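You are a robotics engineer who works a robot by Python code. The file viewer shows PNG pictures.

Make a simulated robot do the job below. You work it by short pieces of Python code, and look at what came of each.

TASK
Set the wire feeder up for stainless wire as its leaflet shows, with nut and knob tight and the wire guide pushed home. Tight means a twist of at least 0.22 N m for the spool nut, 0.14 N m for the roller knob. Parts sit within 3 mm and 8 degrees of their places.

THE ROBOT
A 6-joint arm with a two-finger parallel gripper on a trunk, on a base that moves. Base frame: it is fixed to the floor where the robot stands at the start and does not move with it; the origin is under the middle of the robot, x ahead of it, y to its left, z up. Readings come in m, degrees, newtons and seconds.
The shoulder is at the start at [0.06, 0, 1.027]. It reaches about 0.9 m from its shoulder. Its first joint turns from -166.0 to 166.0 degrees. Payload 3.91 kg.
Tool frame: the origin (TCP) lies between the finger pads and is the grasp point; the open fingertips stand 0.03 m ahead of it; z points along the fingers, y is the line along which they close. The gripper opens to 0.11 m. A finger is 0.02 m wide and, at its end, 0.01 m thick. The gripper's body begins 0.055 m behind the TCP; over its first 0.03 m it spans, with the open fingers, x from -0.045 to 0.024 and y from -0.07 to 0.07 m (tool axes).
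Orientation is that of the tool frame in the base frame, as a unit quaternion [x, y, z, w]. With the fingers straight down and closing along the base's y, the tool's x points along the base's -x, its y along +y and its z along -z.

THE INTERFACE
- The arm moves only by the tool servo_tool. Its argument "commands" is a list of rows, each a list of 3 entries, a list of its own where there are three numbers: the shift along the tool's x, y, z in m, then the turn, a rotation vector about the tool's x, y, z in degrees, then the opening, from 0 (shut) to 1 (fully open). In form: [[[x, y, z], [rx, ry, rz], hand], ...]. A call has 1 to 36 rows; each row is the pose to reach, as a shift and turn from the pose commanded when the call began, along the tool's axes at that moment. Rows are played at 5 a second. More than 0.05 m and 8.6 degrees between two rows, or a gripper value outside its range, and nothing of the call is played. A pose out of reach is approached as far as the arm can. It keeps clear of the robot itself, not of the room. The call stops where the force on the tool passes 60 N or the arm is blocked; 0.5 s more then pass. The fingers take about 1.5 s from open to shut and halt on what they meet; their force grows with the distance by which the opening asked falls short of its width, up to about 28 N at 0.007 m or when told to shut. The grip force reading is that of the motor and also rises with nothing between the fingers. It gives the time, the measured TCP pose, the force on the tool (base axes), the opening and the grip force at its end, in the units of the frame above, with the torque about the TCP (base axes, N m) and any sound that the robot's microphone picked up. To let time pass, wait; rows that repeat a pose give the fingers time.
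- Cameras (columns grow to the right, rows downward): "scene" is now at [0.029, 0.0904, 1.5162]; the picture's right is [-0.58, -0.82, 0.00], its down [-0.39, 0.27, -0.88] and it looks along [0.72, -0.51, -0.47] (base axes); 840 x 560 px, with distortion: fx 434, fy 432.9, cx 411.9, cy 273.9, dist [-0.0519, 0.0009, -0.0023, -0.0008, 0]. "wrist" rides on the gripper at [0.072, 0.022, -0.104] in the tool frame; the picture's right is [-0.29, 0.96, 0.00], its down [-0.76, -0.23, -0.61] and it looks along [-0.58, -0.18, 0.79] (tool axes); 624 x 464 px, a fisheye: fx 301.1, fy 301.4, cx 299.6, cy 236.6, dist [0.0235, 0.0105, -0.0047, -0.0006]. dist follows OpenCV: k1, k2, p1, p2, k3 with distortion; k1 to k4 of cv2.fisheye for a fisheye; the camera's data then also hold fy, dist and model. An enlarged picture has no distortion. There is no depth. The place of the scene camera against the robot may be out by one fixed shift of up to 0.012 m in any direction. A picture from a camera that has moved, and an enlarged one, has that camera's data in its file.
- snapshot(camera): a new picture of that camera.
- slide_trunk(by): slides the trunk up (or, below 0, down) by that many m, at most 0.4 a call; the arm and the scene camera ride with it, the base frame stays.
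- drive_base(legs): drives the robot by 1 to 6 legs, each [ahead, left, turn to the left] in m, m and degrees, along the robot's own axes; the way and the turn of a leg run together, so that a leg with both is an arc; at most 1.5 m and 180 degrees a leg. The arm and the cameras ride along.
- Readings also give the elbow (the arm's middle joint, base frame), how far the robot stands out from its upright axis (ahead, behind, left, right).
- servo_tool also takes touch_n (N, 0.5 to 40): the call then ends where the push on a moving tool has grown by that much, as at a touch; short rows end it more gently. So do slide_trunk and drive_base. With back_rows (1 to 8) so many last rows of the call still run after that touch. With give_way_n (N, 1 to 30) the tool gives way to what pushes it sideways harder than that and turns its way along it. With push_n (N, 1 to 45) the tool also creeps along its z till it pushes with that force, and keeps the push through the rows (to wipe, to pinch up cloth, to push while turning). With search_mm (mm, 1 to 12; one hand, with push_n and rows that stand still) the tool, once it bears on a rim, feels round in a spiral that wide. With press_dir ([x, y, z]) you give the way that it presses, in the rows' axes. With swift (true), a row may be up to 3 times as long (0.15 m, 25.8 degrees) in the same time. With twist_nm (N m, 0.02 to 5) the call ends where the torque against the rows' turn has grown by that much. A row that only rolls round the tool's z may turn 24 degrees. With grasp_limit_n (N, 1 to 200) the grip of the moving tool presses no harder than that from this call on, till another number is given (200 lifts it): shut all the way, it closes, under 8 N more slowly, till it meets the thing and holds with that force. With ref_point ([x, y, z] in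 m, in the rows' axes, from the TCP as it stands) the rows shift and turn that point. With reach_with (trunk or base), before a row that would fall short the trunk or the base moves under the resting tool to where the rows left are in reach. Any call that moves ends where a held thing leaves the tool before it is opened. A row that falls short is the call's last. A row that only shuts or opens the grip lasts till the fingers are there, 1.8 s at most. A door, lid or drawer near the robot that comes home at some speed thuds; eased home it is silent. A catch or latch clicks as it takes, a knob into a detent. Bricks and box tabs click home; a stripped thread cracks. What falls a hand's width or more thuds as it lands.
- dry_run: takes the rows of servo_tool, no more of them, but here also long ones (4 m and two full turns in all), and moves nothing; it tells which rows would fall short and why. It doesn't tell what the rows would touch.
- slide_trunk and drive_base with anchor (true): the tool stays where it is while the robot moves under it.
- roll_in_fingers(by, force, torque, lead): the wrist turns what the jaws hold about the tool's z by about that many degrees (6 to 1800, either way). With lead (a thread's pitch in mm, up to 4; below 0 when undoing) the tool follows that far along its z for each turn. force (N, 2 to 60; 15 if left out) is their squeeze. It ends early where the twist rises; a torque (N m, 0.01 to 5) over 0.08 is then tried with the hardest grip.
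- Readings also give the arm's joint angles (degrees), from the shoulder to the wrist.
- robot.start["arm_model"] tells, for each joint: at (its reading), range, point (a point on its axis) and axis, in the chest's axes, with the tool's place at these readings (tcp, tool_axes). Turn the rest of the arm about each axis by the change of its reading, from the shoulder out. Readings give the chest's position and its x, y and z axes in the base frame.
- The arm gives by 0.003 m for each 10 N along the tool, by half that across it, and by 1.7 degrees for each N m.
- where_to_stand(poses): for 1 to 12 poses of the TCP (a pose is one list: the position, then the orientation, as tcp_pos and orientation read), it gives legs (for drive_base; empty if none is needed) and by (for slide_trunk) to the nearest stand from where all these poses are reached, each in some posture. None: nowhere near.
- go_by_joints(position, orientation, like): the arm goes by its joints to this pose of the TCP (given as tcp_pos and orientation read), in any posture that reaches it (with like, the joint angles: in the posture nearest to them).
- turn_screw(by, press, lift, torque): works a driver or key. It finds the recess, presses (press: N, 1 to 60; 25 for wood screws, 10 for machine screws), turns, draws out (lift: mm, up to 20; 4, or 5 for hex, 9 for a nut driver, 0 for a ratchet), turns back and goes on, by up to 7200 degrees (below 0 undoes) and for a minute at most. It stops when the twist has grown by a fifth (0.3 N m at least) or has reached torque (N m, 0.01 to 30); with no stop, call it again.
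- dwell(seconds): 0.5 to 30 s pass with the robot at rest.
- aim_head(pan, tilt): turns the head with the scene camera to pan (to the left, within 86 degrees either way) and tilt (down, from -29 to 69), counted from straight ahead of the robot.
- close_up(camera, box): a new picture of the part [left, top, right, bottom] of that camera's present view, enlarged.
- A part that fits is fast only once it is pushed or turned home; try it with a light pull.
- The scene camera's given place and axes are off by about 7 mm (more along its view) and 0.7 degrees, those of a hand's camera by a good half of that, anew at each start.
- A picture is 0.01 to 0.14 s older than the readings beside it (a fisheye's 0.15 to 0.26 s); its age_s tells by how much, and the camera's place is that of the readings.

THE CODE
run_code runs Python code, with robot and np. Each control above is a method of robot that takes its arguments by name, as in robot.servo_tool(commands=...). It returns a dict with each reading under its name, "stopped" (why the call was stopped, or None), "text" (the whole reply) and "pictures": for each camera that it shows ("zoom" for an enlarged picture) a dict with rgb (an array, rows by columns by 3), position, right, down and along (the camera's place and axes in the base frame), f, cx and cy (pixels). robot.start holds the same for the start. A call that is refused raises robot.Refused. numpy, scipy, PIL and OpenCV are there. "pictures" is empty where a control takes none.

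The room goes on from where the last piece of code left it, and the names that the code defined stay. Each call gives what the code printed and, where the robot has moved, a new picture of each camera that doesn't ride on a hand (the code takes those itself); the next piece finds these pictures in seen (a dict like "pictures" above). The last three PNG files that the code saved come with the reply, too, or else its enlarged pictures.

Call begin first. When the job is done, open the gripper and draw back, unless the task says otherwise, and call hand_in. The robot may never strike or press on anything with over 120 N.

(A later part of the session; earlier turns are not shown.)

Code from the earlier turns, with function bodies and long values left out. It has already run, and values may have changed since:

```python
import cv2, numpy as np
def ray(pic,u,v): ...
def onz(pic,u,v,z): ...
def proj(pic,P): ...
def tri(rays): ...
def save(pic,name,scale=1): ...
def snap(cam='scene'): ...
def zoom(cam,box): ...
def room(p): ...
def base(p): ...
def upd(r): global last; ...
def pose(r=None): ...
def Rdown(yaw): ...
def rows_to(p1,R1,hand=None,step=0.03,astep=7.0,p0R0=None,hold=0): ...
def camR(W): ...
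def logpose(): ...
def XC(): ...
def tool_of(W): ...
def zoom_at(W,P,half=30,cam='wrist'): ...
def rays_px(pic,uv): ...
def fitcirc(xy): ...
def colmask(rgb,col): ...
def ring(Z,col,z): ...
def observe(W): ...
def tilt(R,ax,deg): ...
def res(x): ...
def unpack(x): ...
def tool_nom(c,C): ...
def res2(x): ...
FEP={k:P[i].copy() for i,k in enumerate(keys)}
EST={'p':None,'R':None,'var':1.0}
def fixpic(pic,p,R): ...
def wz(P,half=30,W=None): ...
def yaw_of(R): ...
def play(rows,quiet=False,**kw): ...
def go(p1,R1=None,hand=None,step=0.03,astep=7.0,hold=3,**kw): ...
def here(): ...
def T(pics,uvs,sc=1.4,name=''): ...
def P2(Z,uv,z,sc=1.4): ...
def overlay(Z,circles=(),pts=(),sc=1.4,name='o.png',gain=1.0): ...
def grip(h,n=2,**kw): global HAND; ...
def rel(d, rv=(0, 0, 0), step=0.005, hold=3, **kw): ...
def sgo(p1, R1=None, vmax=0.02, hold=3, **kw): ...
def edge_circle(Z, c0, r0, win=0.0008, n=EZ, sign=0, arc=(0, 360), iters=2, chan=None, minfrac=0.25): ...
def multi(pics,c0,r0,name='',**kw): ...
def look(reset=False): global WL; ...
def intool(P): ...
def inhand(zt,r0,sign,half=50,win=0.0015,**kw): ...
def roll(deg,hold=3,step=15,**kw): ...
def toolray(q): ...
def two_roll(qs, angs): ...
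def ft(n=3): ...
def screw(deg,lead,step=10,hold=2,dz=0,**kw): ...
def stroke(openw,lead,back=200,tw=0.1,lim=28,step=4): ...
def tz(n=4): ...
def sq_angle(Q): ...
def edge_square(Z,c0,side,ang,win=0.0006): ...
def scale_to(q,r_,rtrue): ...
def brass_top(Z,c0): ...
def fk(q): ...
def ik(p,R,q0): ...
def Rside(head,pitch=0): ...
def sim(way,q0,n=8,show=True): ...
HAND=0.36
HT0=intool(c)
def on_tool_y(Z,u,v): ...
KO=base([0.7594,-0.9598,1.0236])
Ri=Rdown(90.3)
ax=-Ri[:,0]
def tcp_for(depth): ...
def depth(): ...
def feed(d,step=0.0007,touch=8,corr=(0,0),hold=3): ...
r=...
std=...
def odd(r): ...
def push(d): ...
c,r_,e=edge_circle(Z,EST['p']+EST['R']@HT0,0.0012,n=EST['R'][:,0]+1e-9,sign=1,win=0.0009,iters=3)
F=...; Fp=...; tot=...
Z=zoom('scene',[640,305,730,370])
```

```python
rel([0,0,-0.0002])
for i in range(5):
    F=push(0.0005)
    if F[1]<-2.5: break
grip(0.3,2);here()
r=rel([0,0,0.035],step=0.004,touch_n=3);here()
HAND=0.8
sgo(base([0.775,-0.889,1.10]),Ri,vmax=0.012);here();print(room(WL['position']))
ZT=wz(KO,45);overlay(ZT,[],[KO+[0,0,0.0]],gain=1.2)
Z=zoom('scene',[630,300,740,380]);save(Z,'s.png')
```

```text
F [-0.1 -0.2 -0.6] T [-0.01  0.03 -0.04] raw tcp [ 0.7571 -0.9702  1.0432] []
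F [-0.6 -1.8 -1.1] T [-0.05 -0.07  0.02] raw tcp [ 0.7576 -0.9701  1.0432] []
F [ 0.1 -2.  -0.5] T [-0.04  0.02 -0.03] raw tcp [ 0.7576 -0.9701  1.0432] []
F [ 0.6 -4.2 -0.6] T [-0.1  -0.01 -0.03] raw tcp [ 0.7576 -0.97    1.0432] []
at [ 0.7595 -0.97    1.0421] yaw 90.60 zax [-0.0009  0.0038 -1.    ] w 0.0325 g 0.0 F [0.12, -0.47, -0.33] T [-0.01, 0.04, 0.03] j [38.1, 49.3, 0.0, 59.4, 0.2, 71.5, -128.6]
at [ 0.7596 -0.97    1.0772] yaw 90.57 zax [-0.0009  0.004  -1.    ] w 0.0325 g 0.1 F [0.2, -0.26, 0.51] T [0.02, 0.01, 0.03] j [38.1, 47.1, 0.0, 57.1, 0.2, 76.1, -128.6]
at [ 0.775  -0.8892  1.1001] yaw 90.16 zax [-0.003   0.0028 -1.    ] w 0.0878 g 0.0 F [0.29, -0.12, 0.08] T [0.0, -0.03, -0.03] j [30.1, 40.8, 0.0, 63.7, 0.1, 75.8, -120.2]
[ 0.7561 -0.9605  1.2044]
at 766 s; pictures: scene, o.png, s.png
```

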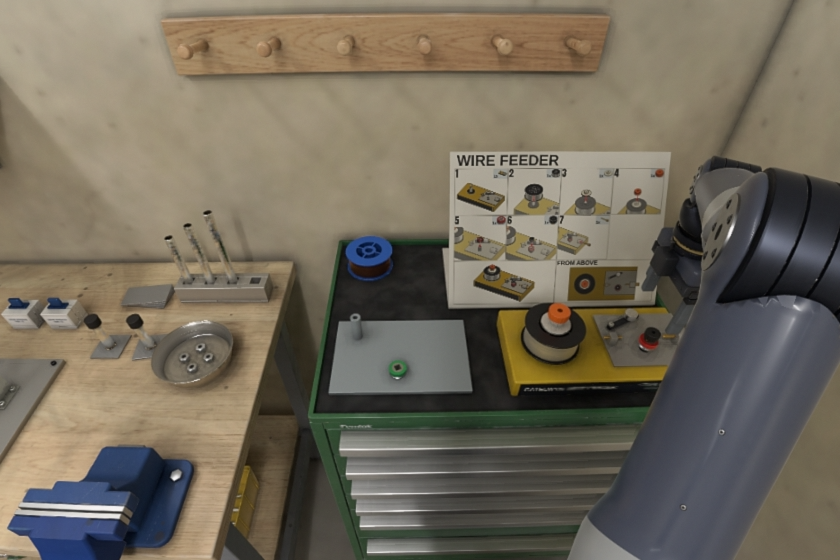

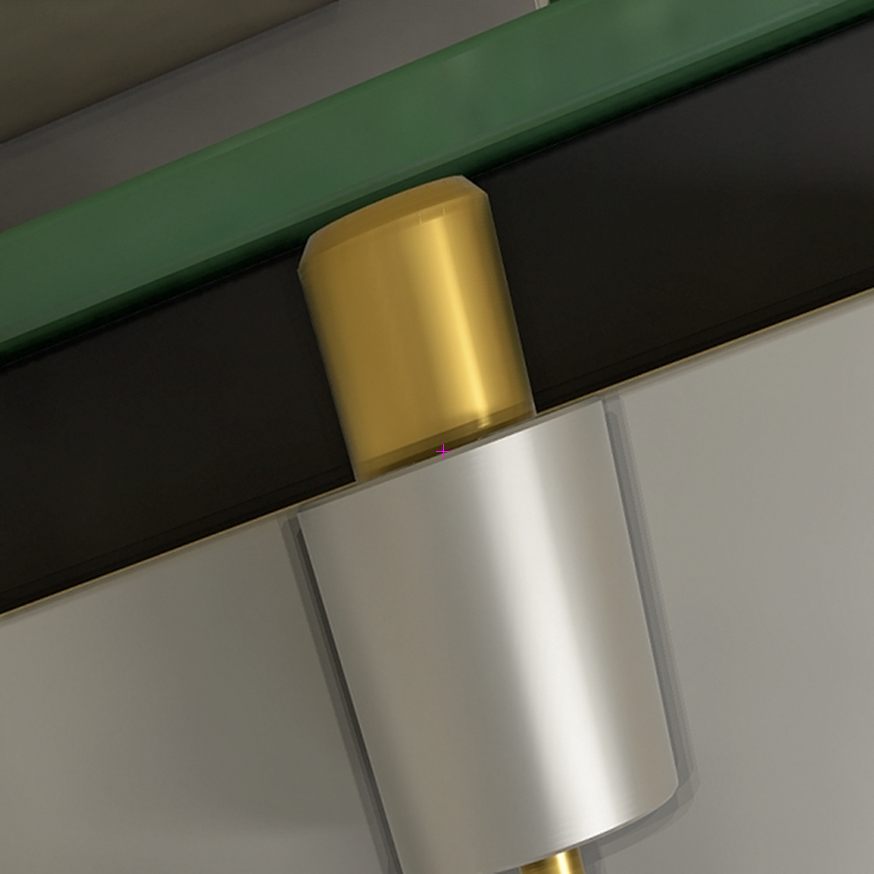

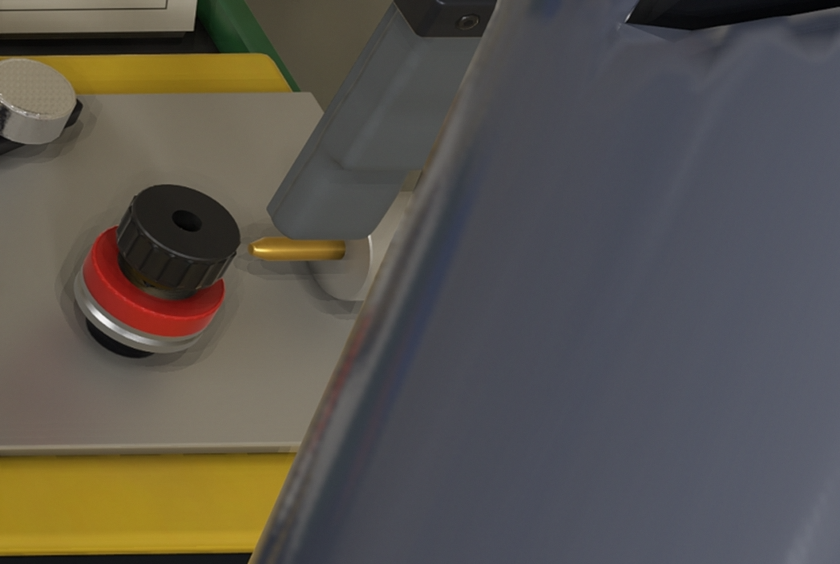

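```python
HAND=0.0
Ppush=KO-ax*(0.016+0.010+0.005)+[0,0,0.020]
sgo(Ppush+[0,0,0.05],Ri,vmax=0.012);grip(0.0,2,grasp_limit_n=10);here()
r=go(Ppush,Ri,step=0.004,touch_n=3);here()
if not r['stopped']:
    r=go(Ppush+ax*0.008,Ri,step=0.0005,touch_n=3);here();print(odd(r))
    for i in range(14):
        F=push(0.001)
        if F[1]<-27: break
    Z=wz(EST['p']+EST['R']@np.array([-0.01,0,0.02]),60);overlay(Z,[],[KO],gain=1.3)
    Z=zoom('scene',[640,305,730,370]);save(Z,'s.png')
    rows=[[[0.002*i,0,0],[0,0,0],0.0] for i in range(1,10)];r=play(rows+[rows[-1]]*3);here();print(odd(r))
```

```text
at [ 0.7603 -0.991   1.0943] yaw 90.14 zax [ 0.0004 -0.0011 -1.    ] w 0.0 g 19.1 F [0.08, -0.14, 0.26] T [-0.03, 0.0, 0.04] j [39.5, 48.3, 0.0, 51.8, 0.0, 79.8, -129.5]
at [ 0.7598 -0.9908  1.0437] yaw 90.20 zax [ 0.0007 -0.0005 -1.    ] w 0.0 g 19.5 F [-0.31, -0.14, 0.2] T [-0.02, -0.01, 0.0] j [39.6, 51.0, 0.0, 56.0, 0.0, 72.8, -129.6]
STOPPED: stopped in row 14: the force on the tool changed by as much as was asked; the commanded pose now lies on the row's line, as far along as the tool got
at [ 0.7589 -0.9854  1.0444] yaw 90.58 zax [ 0.0009 -0.0014 -1.    ] w 0.0 g 19.3 F [-0.4, -0.8, -0.4] T [-0.06, -0.02, 0.01] j [39.2, 50.3, 0.0, 57.2, 0.0, 72.3, -129.7]
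["stopped in row 14: the force on the tool changed by as much as was asked; the commanded pose now lies on the row's line, as far along as the tool got"]
F [ 0.5 -3.4  1.1] T [-0.03 -0.05  0.04] raw tcp [ 0.7569 -0.9851  1.0445] []
F [ 0.2 -5.7 -0.8] T [-0.13  0.01 -0.04] raw tcp [ 0.7569 -0.985   1.0445] []
F [ 0.3 -7.6 -0.9] T [-0.15 -0.02  0.01] raw tcp [ 0.7569 -0.9849  1.0446] []
F [  0.6 -10.2   0.8] T [-0.19 -0.01  0.03] raw tcp [ 0.7569 -0.9848  1.0446] []
F [  0.9 -13.    0. ] T [-0.24  0.01  0.04] raw tcp [ 0.7569 -0.9847  1.0446] []
F [ -1.7 -15.6   0.1] T [-0.3   0.04  0.03] raw tcp [ 0.7569 -0.9846  1.0446] []
(reset by [ 0.3106 -3.7012 -0.568 ] 0.31 )
F [  1.1 -18.7  -0.6] T [-0.39 -0.01  0.01] raw tcp [ 0.7566 -0.9848  1.0456] []
F [  0.7 -19.1  -0.7] T [-0.38 -0.02 -0.01] raw tcp [ 0.7565 -0.9848  1.0456] []
F [  1.  -21.5  -0.8] T [-0.4   0.   -0.04] raw tcp [ 0.7565 -0.9848  1.0456] []
F [ -0.7 -24.   -1.4] T [-0.48  0.03  0.04] raw tcp [ 0.7565 -0.9847  1.0457] []
F [  1.2 -26.9  -1. ] T [-0.49 -0.02 -0.03] raw tcp [ 0.7565 -0.9846  1.0457] []
F [  1.8 -28.8  -1.6] T [-0.57 -0.03 -0.04] raw tcp [ 0.7564 -0.9844  1.0458] []
(reset by [ 0.9632  9.4796 -1.5984] 1.56 )
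at [ 0.7597 -0.9912  1.0427] yaw 90.63 zax [ 0.001   0.0006 -1.    ] w 0.0 g 19.3 F [-0.01, -0.03, -0.34] T [0.02, 0.02, -0.01] j [39.6, 51.1, 0.0, 55.9, 0.0, 72.9, -130.2]
[]
at 792 s; pictures: scene, o.png, s.png
```

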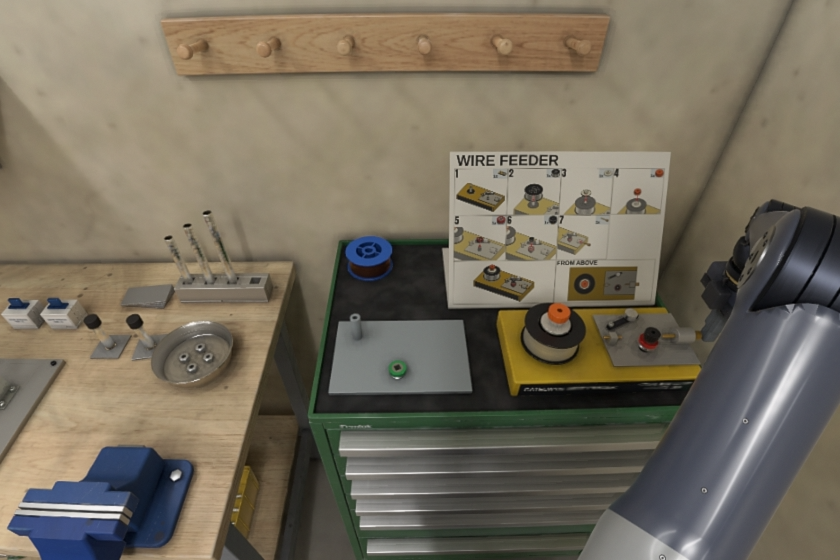

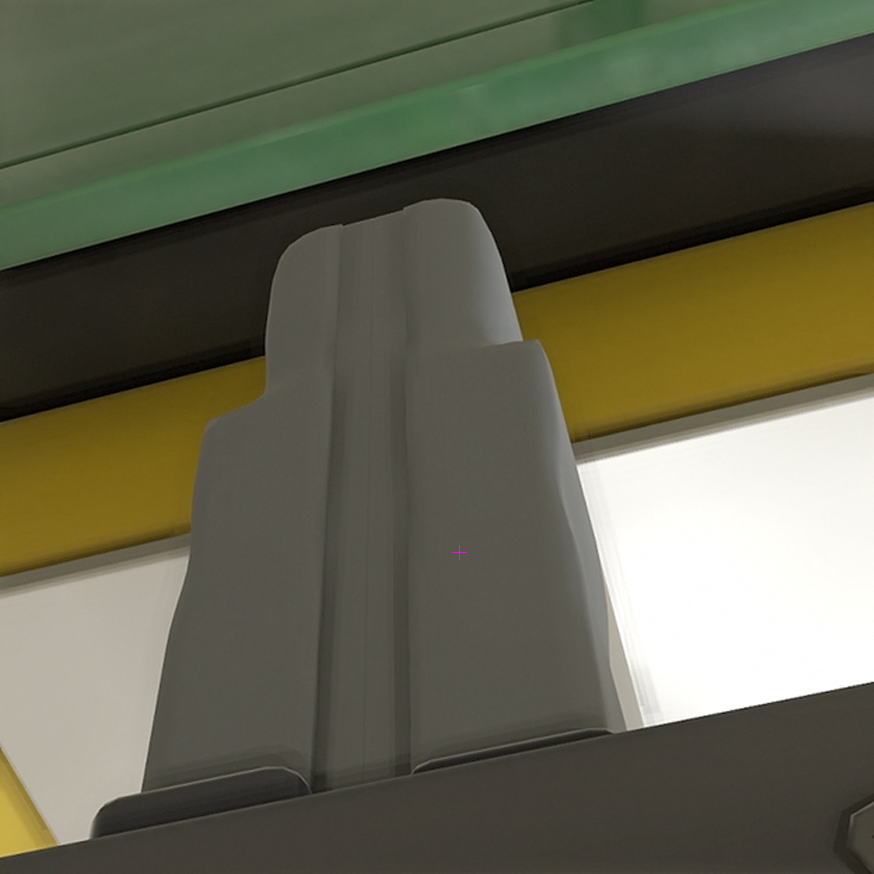

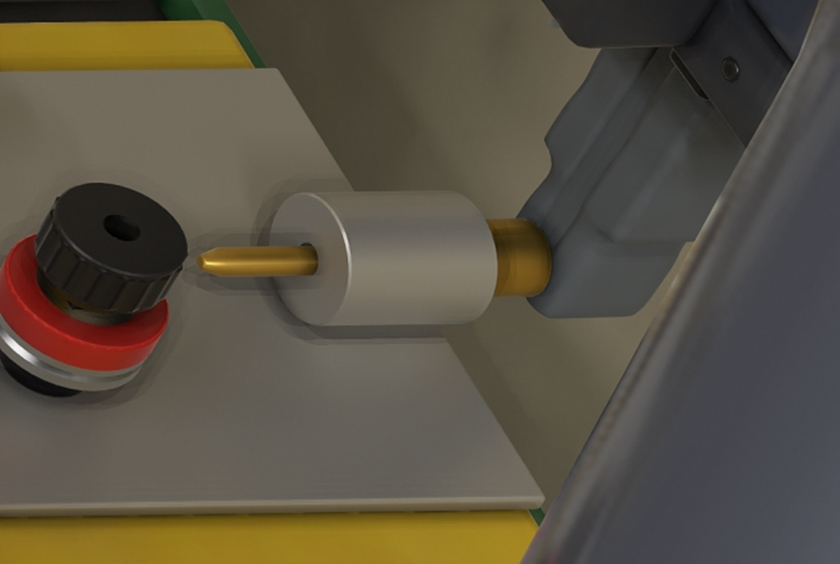

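```python
r=rel([0,0,0.04],step=0.005,touch_n=3)
sgo(base([0.775,-0.889,1.12]),Ri,vmax=0.012)
grip(1.0,2,grasp_limit_n=200);here()
ZT=wz(base([0.755,-0.93,1.0236]),75);overlay(ZT,gain=1.2,name='f1.png')
sgo(base([0.76,-0.76,1.22]),Rdown(0),vmax=0.02);here()
ZT2=wz(base([0.76,-0.80,1.03]),130);overlay(ZT2,gain=1.2,name='f2.png')
sgo(base([0.76,-0.50,1.22]),Rdown(0),vmax=0.03);here()
Z=wz(FEP['green'],36);q=ring(Z,'green',FEP['green'][2]);print('green moved mm',np.round((q[0]-FEP['green'])*1000,1))
overlay(WL,[(base([1.0191,-0.3848,1.0032]),0.05)],[base([0.8845,-0.551,0.9626]),base([0.8483,-0.5764,0.9647]),base([0.84,-0.6413,1.0038])],name='w.png')
```

```text
at [ 0.7753 -0.8894  1.12  ] yaw 90.17 zax [-0.0032 -0.0001 -1.    ] w 0.1099 g 0.1 F [-0.12, -0.02, -0.14] T [0.0, 0.01, 0.02] j [30.0, 39.7, 0.0, 62.0, -0.2, 78.5, -120.0]
at [ 0.7596 -0.7598  1.2199] yaw 0.01 zax [ 0.0007 -0.0026 -1.    ] w 0.1099 g 0.0 F [0.16, -0.01, -0.06] T [-0.02, -0.01, -0.02] j [17.0, 25.6, 0.0, 66.2, -0.2, 88.1, -17.0]
at [ 0.7602 -0.5     1.2196] yaw 0.04 zax [ 0.0007 -0.0003 -1.    ] w 0.1099 g 0.1 F [0.28, -0.06, 0.1] T [-0.01, 0.0, 0.01] j [-15.3, 25.1, 0.0, 66.9, 0.0, 87.9, 15.4]
green moved mm [0.4 0.4 0. ]
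at 809 s; pictures: scene, f1.png, f2.png, w.png
```

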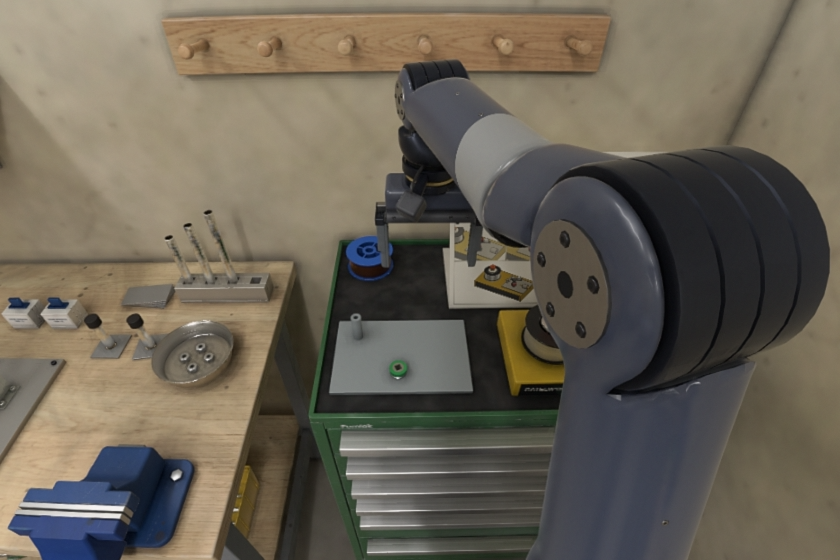

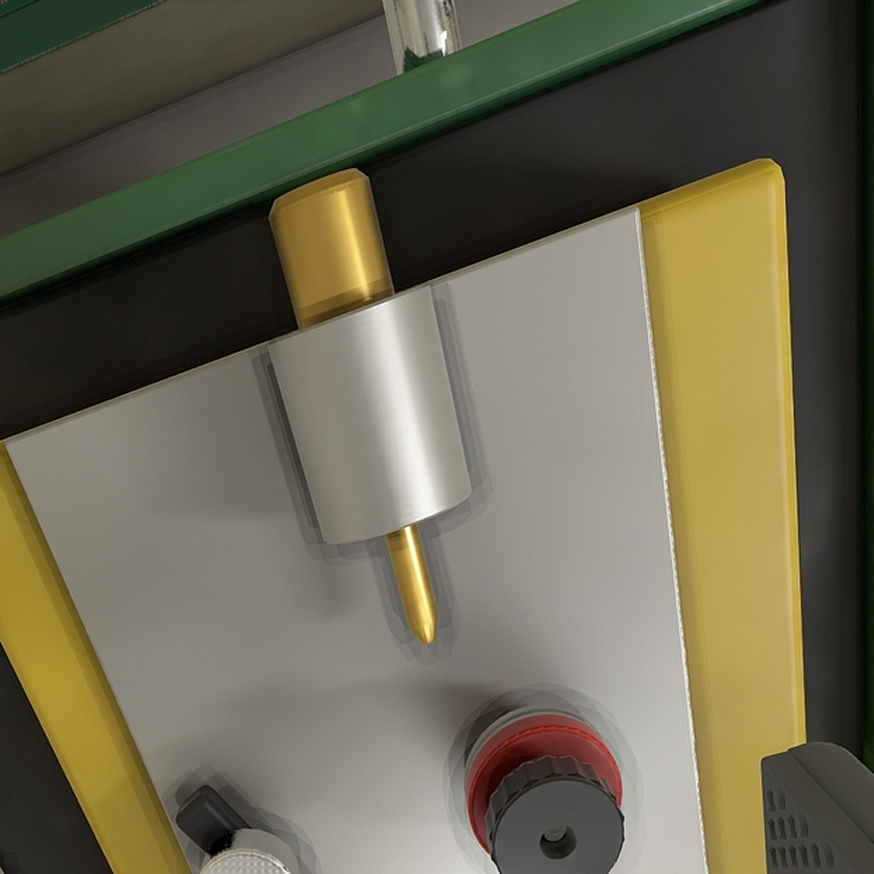

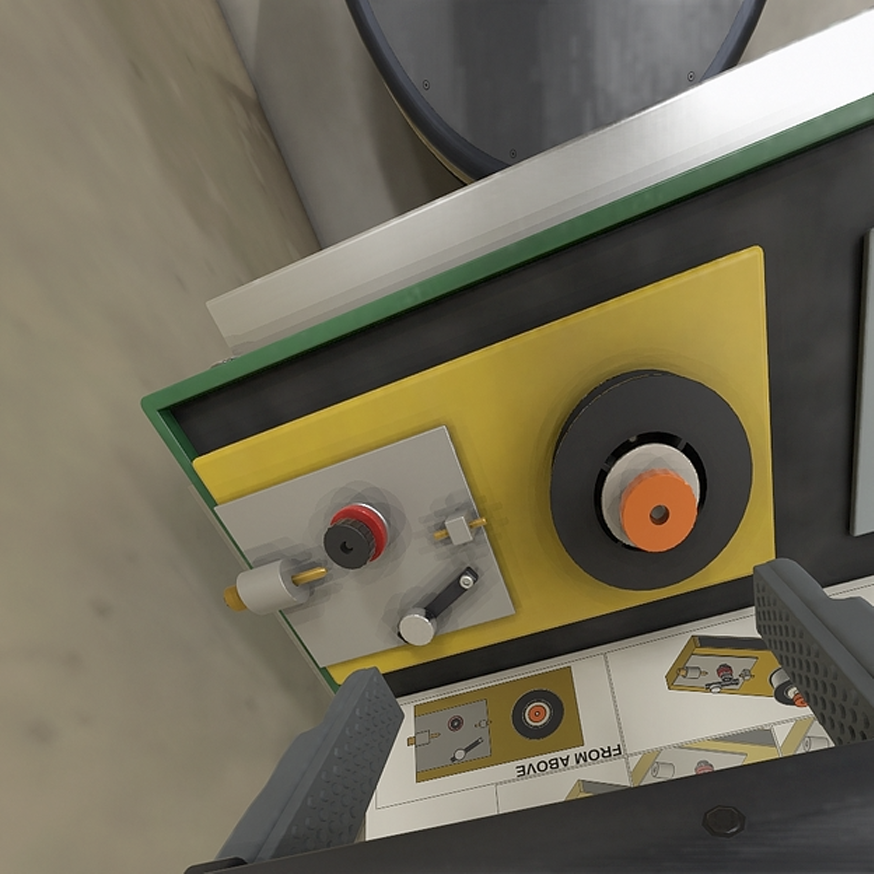

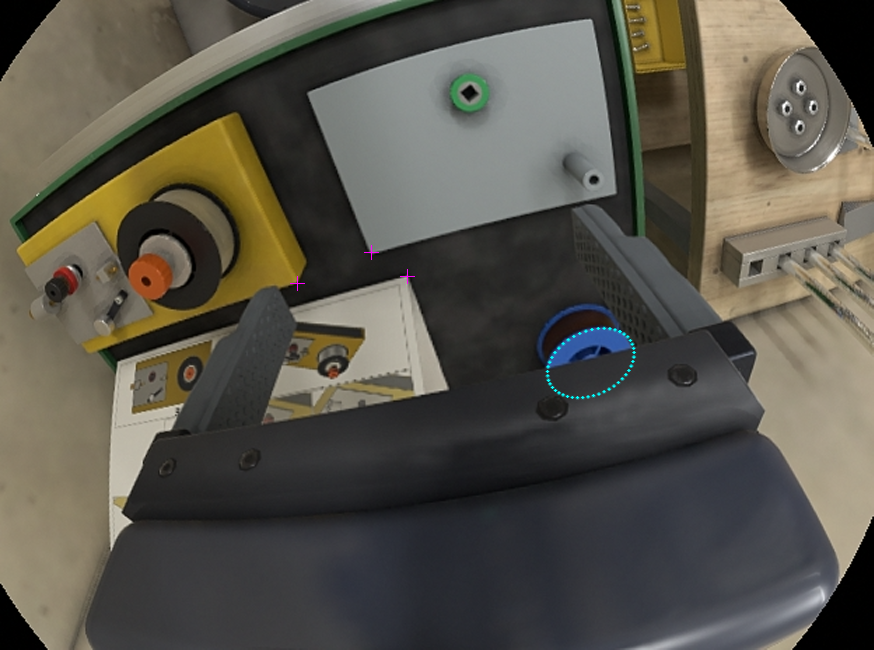

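```python
sgo(base([0.62,-0.62,1.32]),Rdown(0),vmax=0.03)
sgo(base([0.50,-0.84,1.36]),Rdown(0),vmax=0.03);here()
r=upd(robot.dwell(seconds=2));print(odd(r))
Z=zoom('scene',[470,225,720,400]);save(Z,'s.png')
```

```text
at [ 0.4996 -0.8401  1.3599] yaw 0.05 zax [ 0.0007  0.0001 -1.    ] w 0.1099 g 0.1 F [0.09, -0.1, -0.11] T [-0.01, -0.02, 0.01] j [49.6, -2.0, 0.0, 73.5, 0.1, 108.4, -49.5]
[]
at 818 s; pictures: scene, s.png
```

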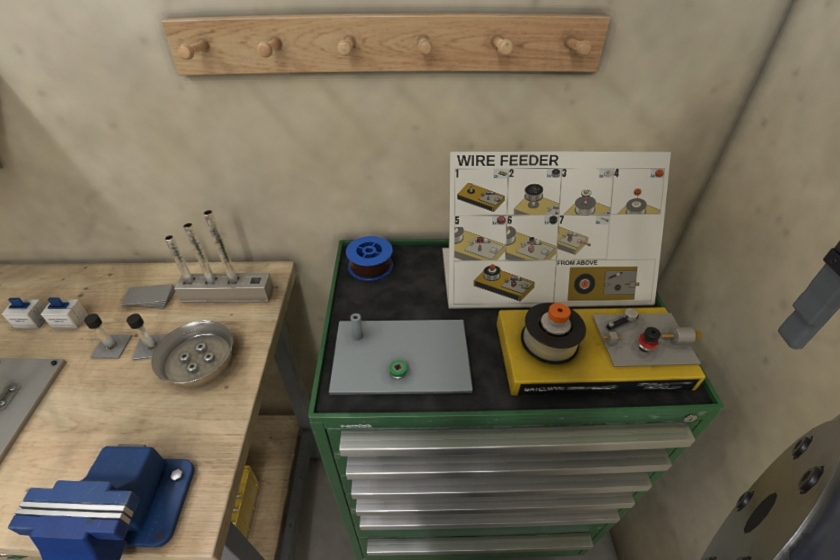

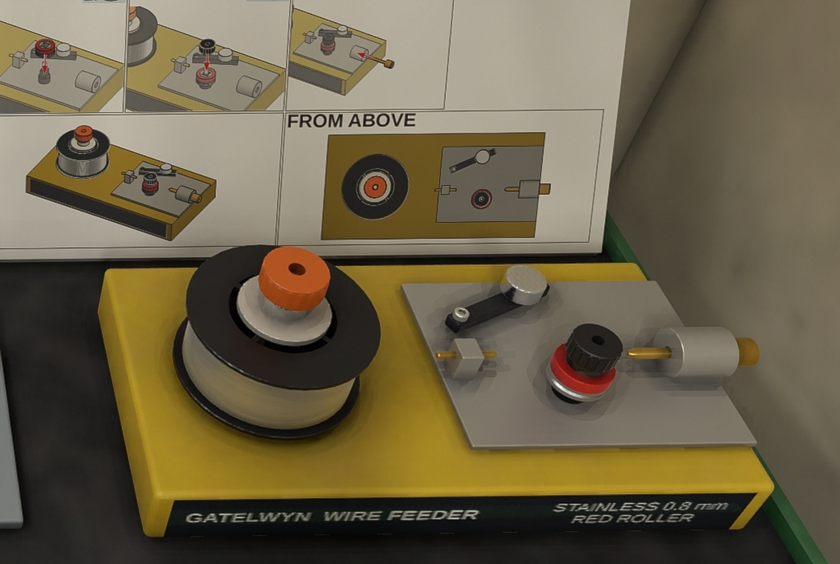

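Request:
hand_in()

```text
Handed in.
```

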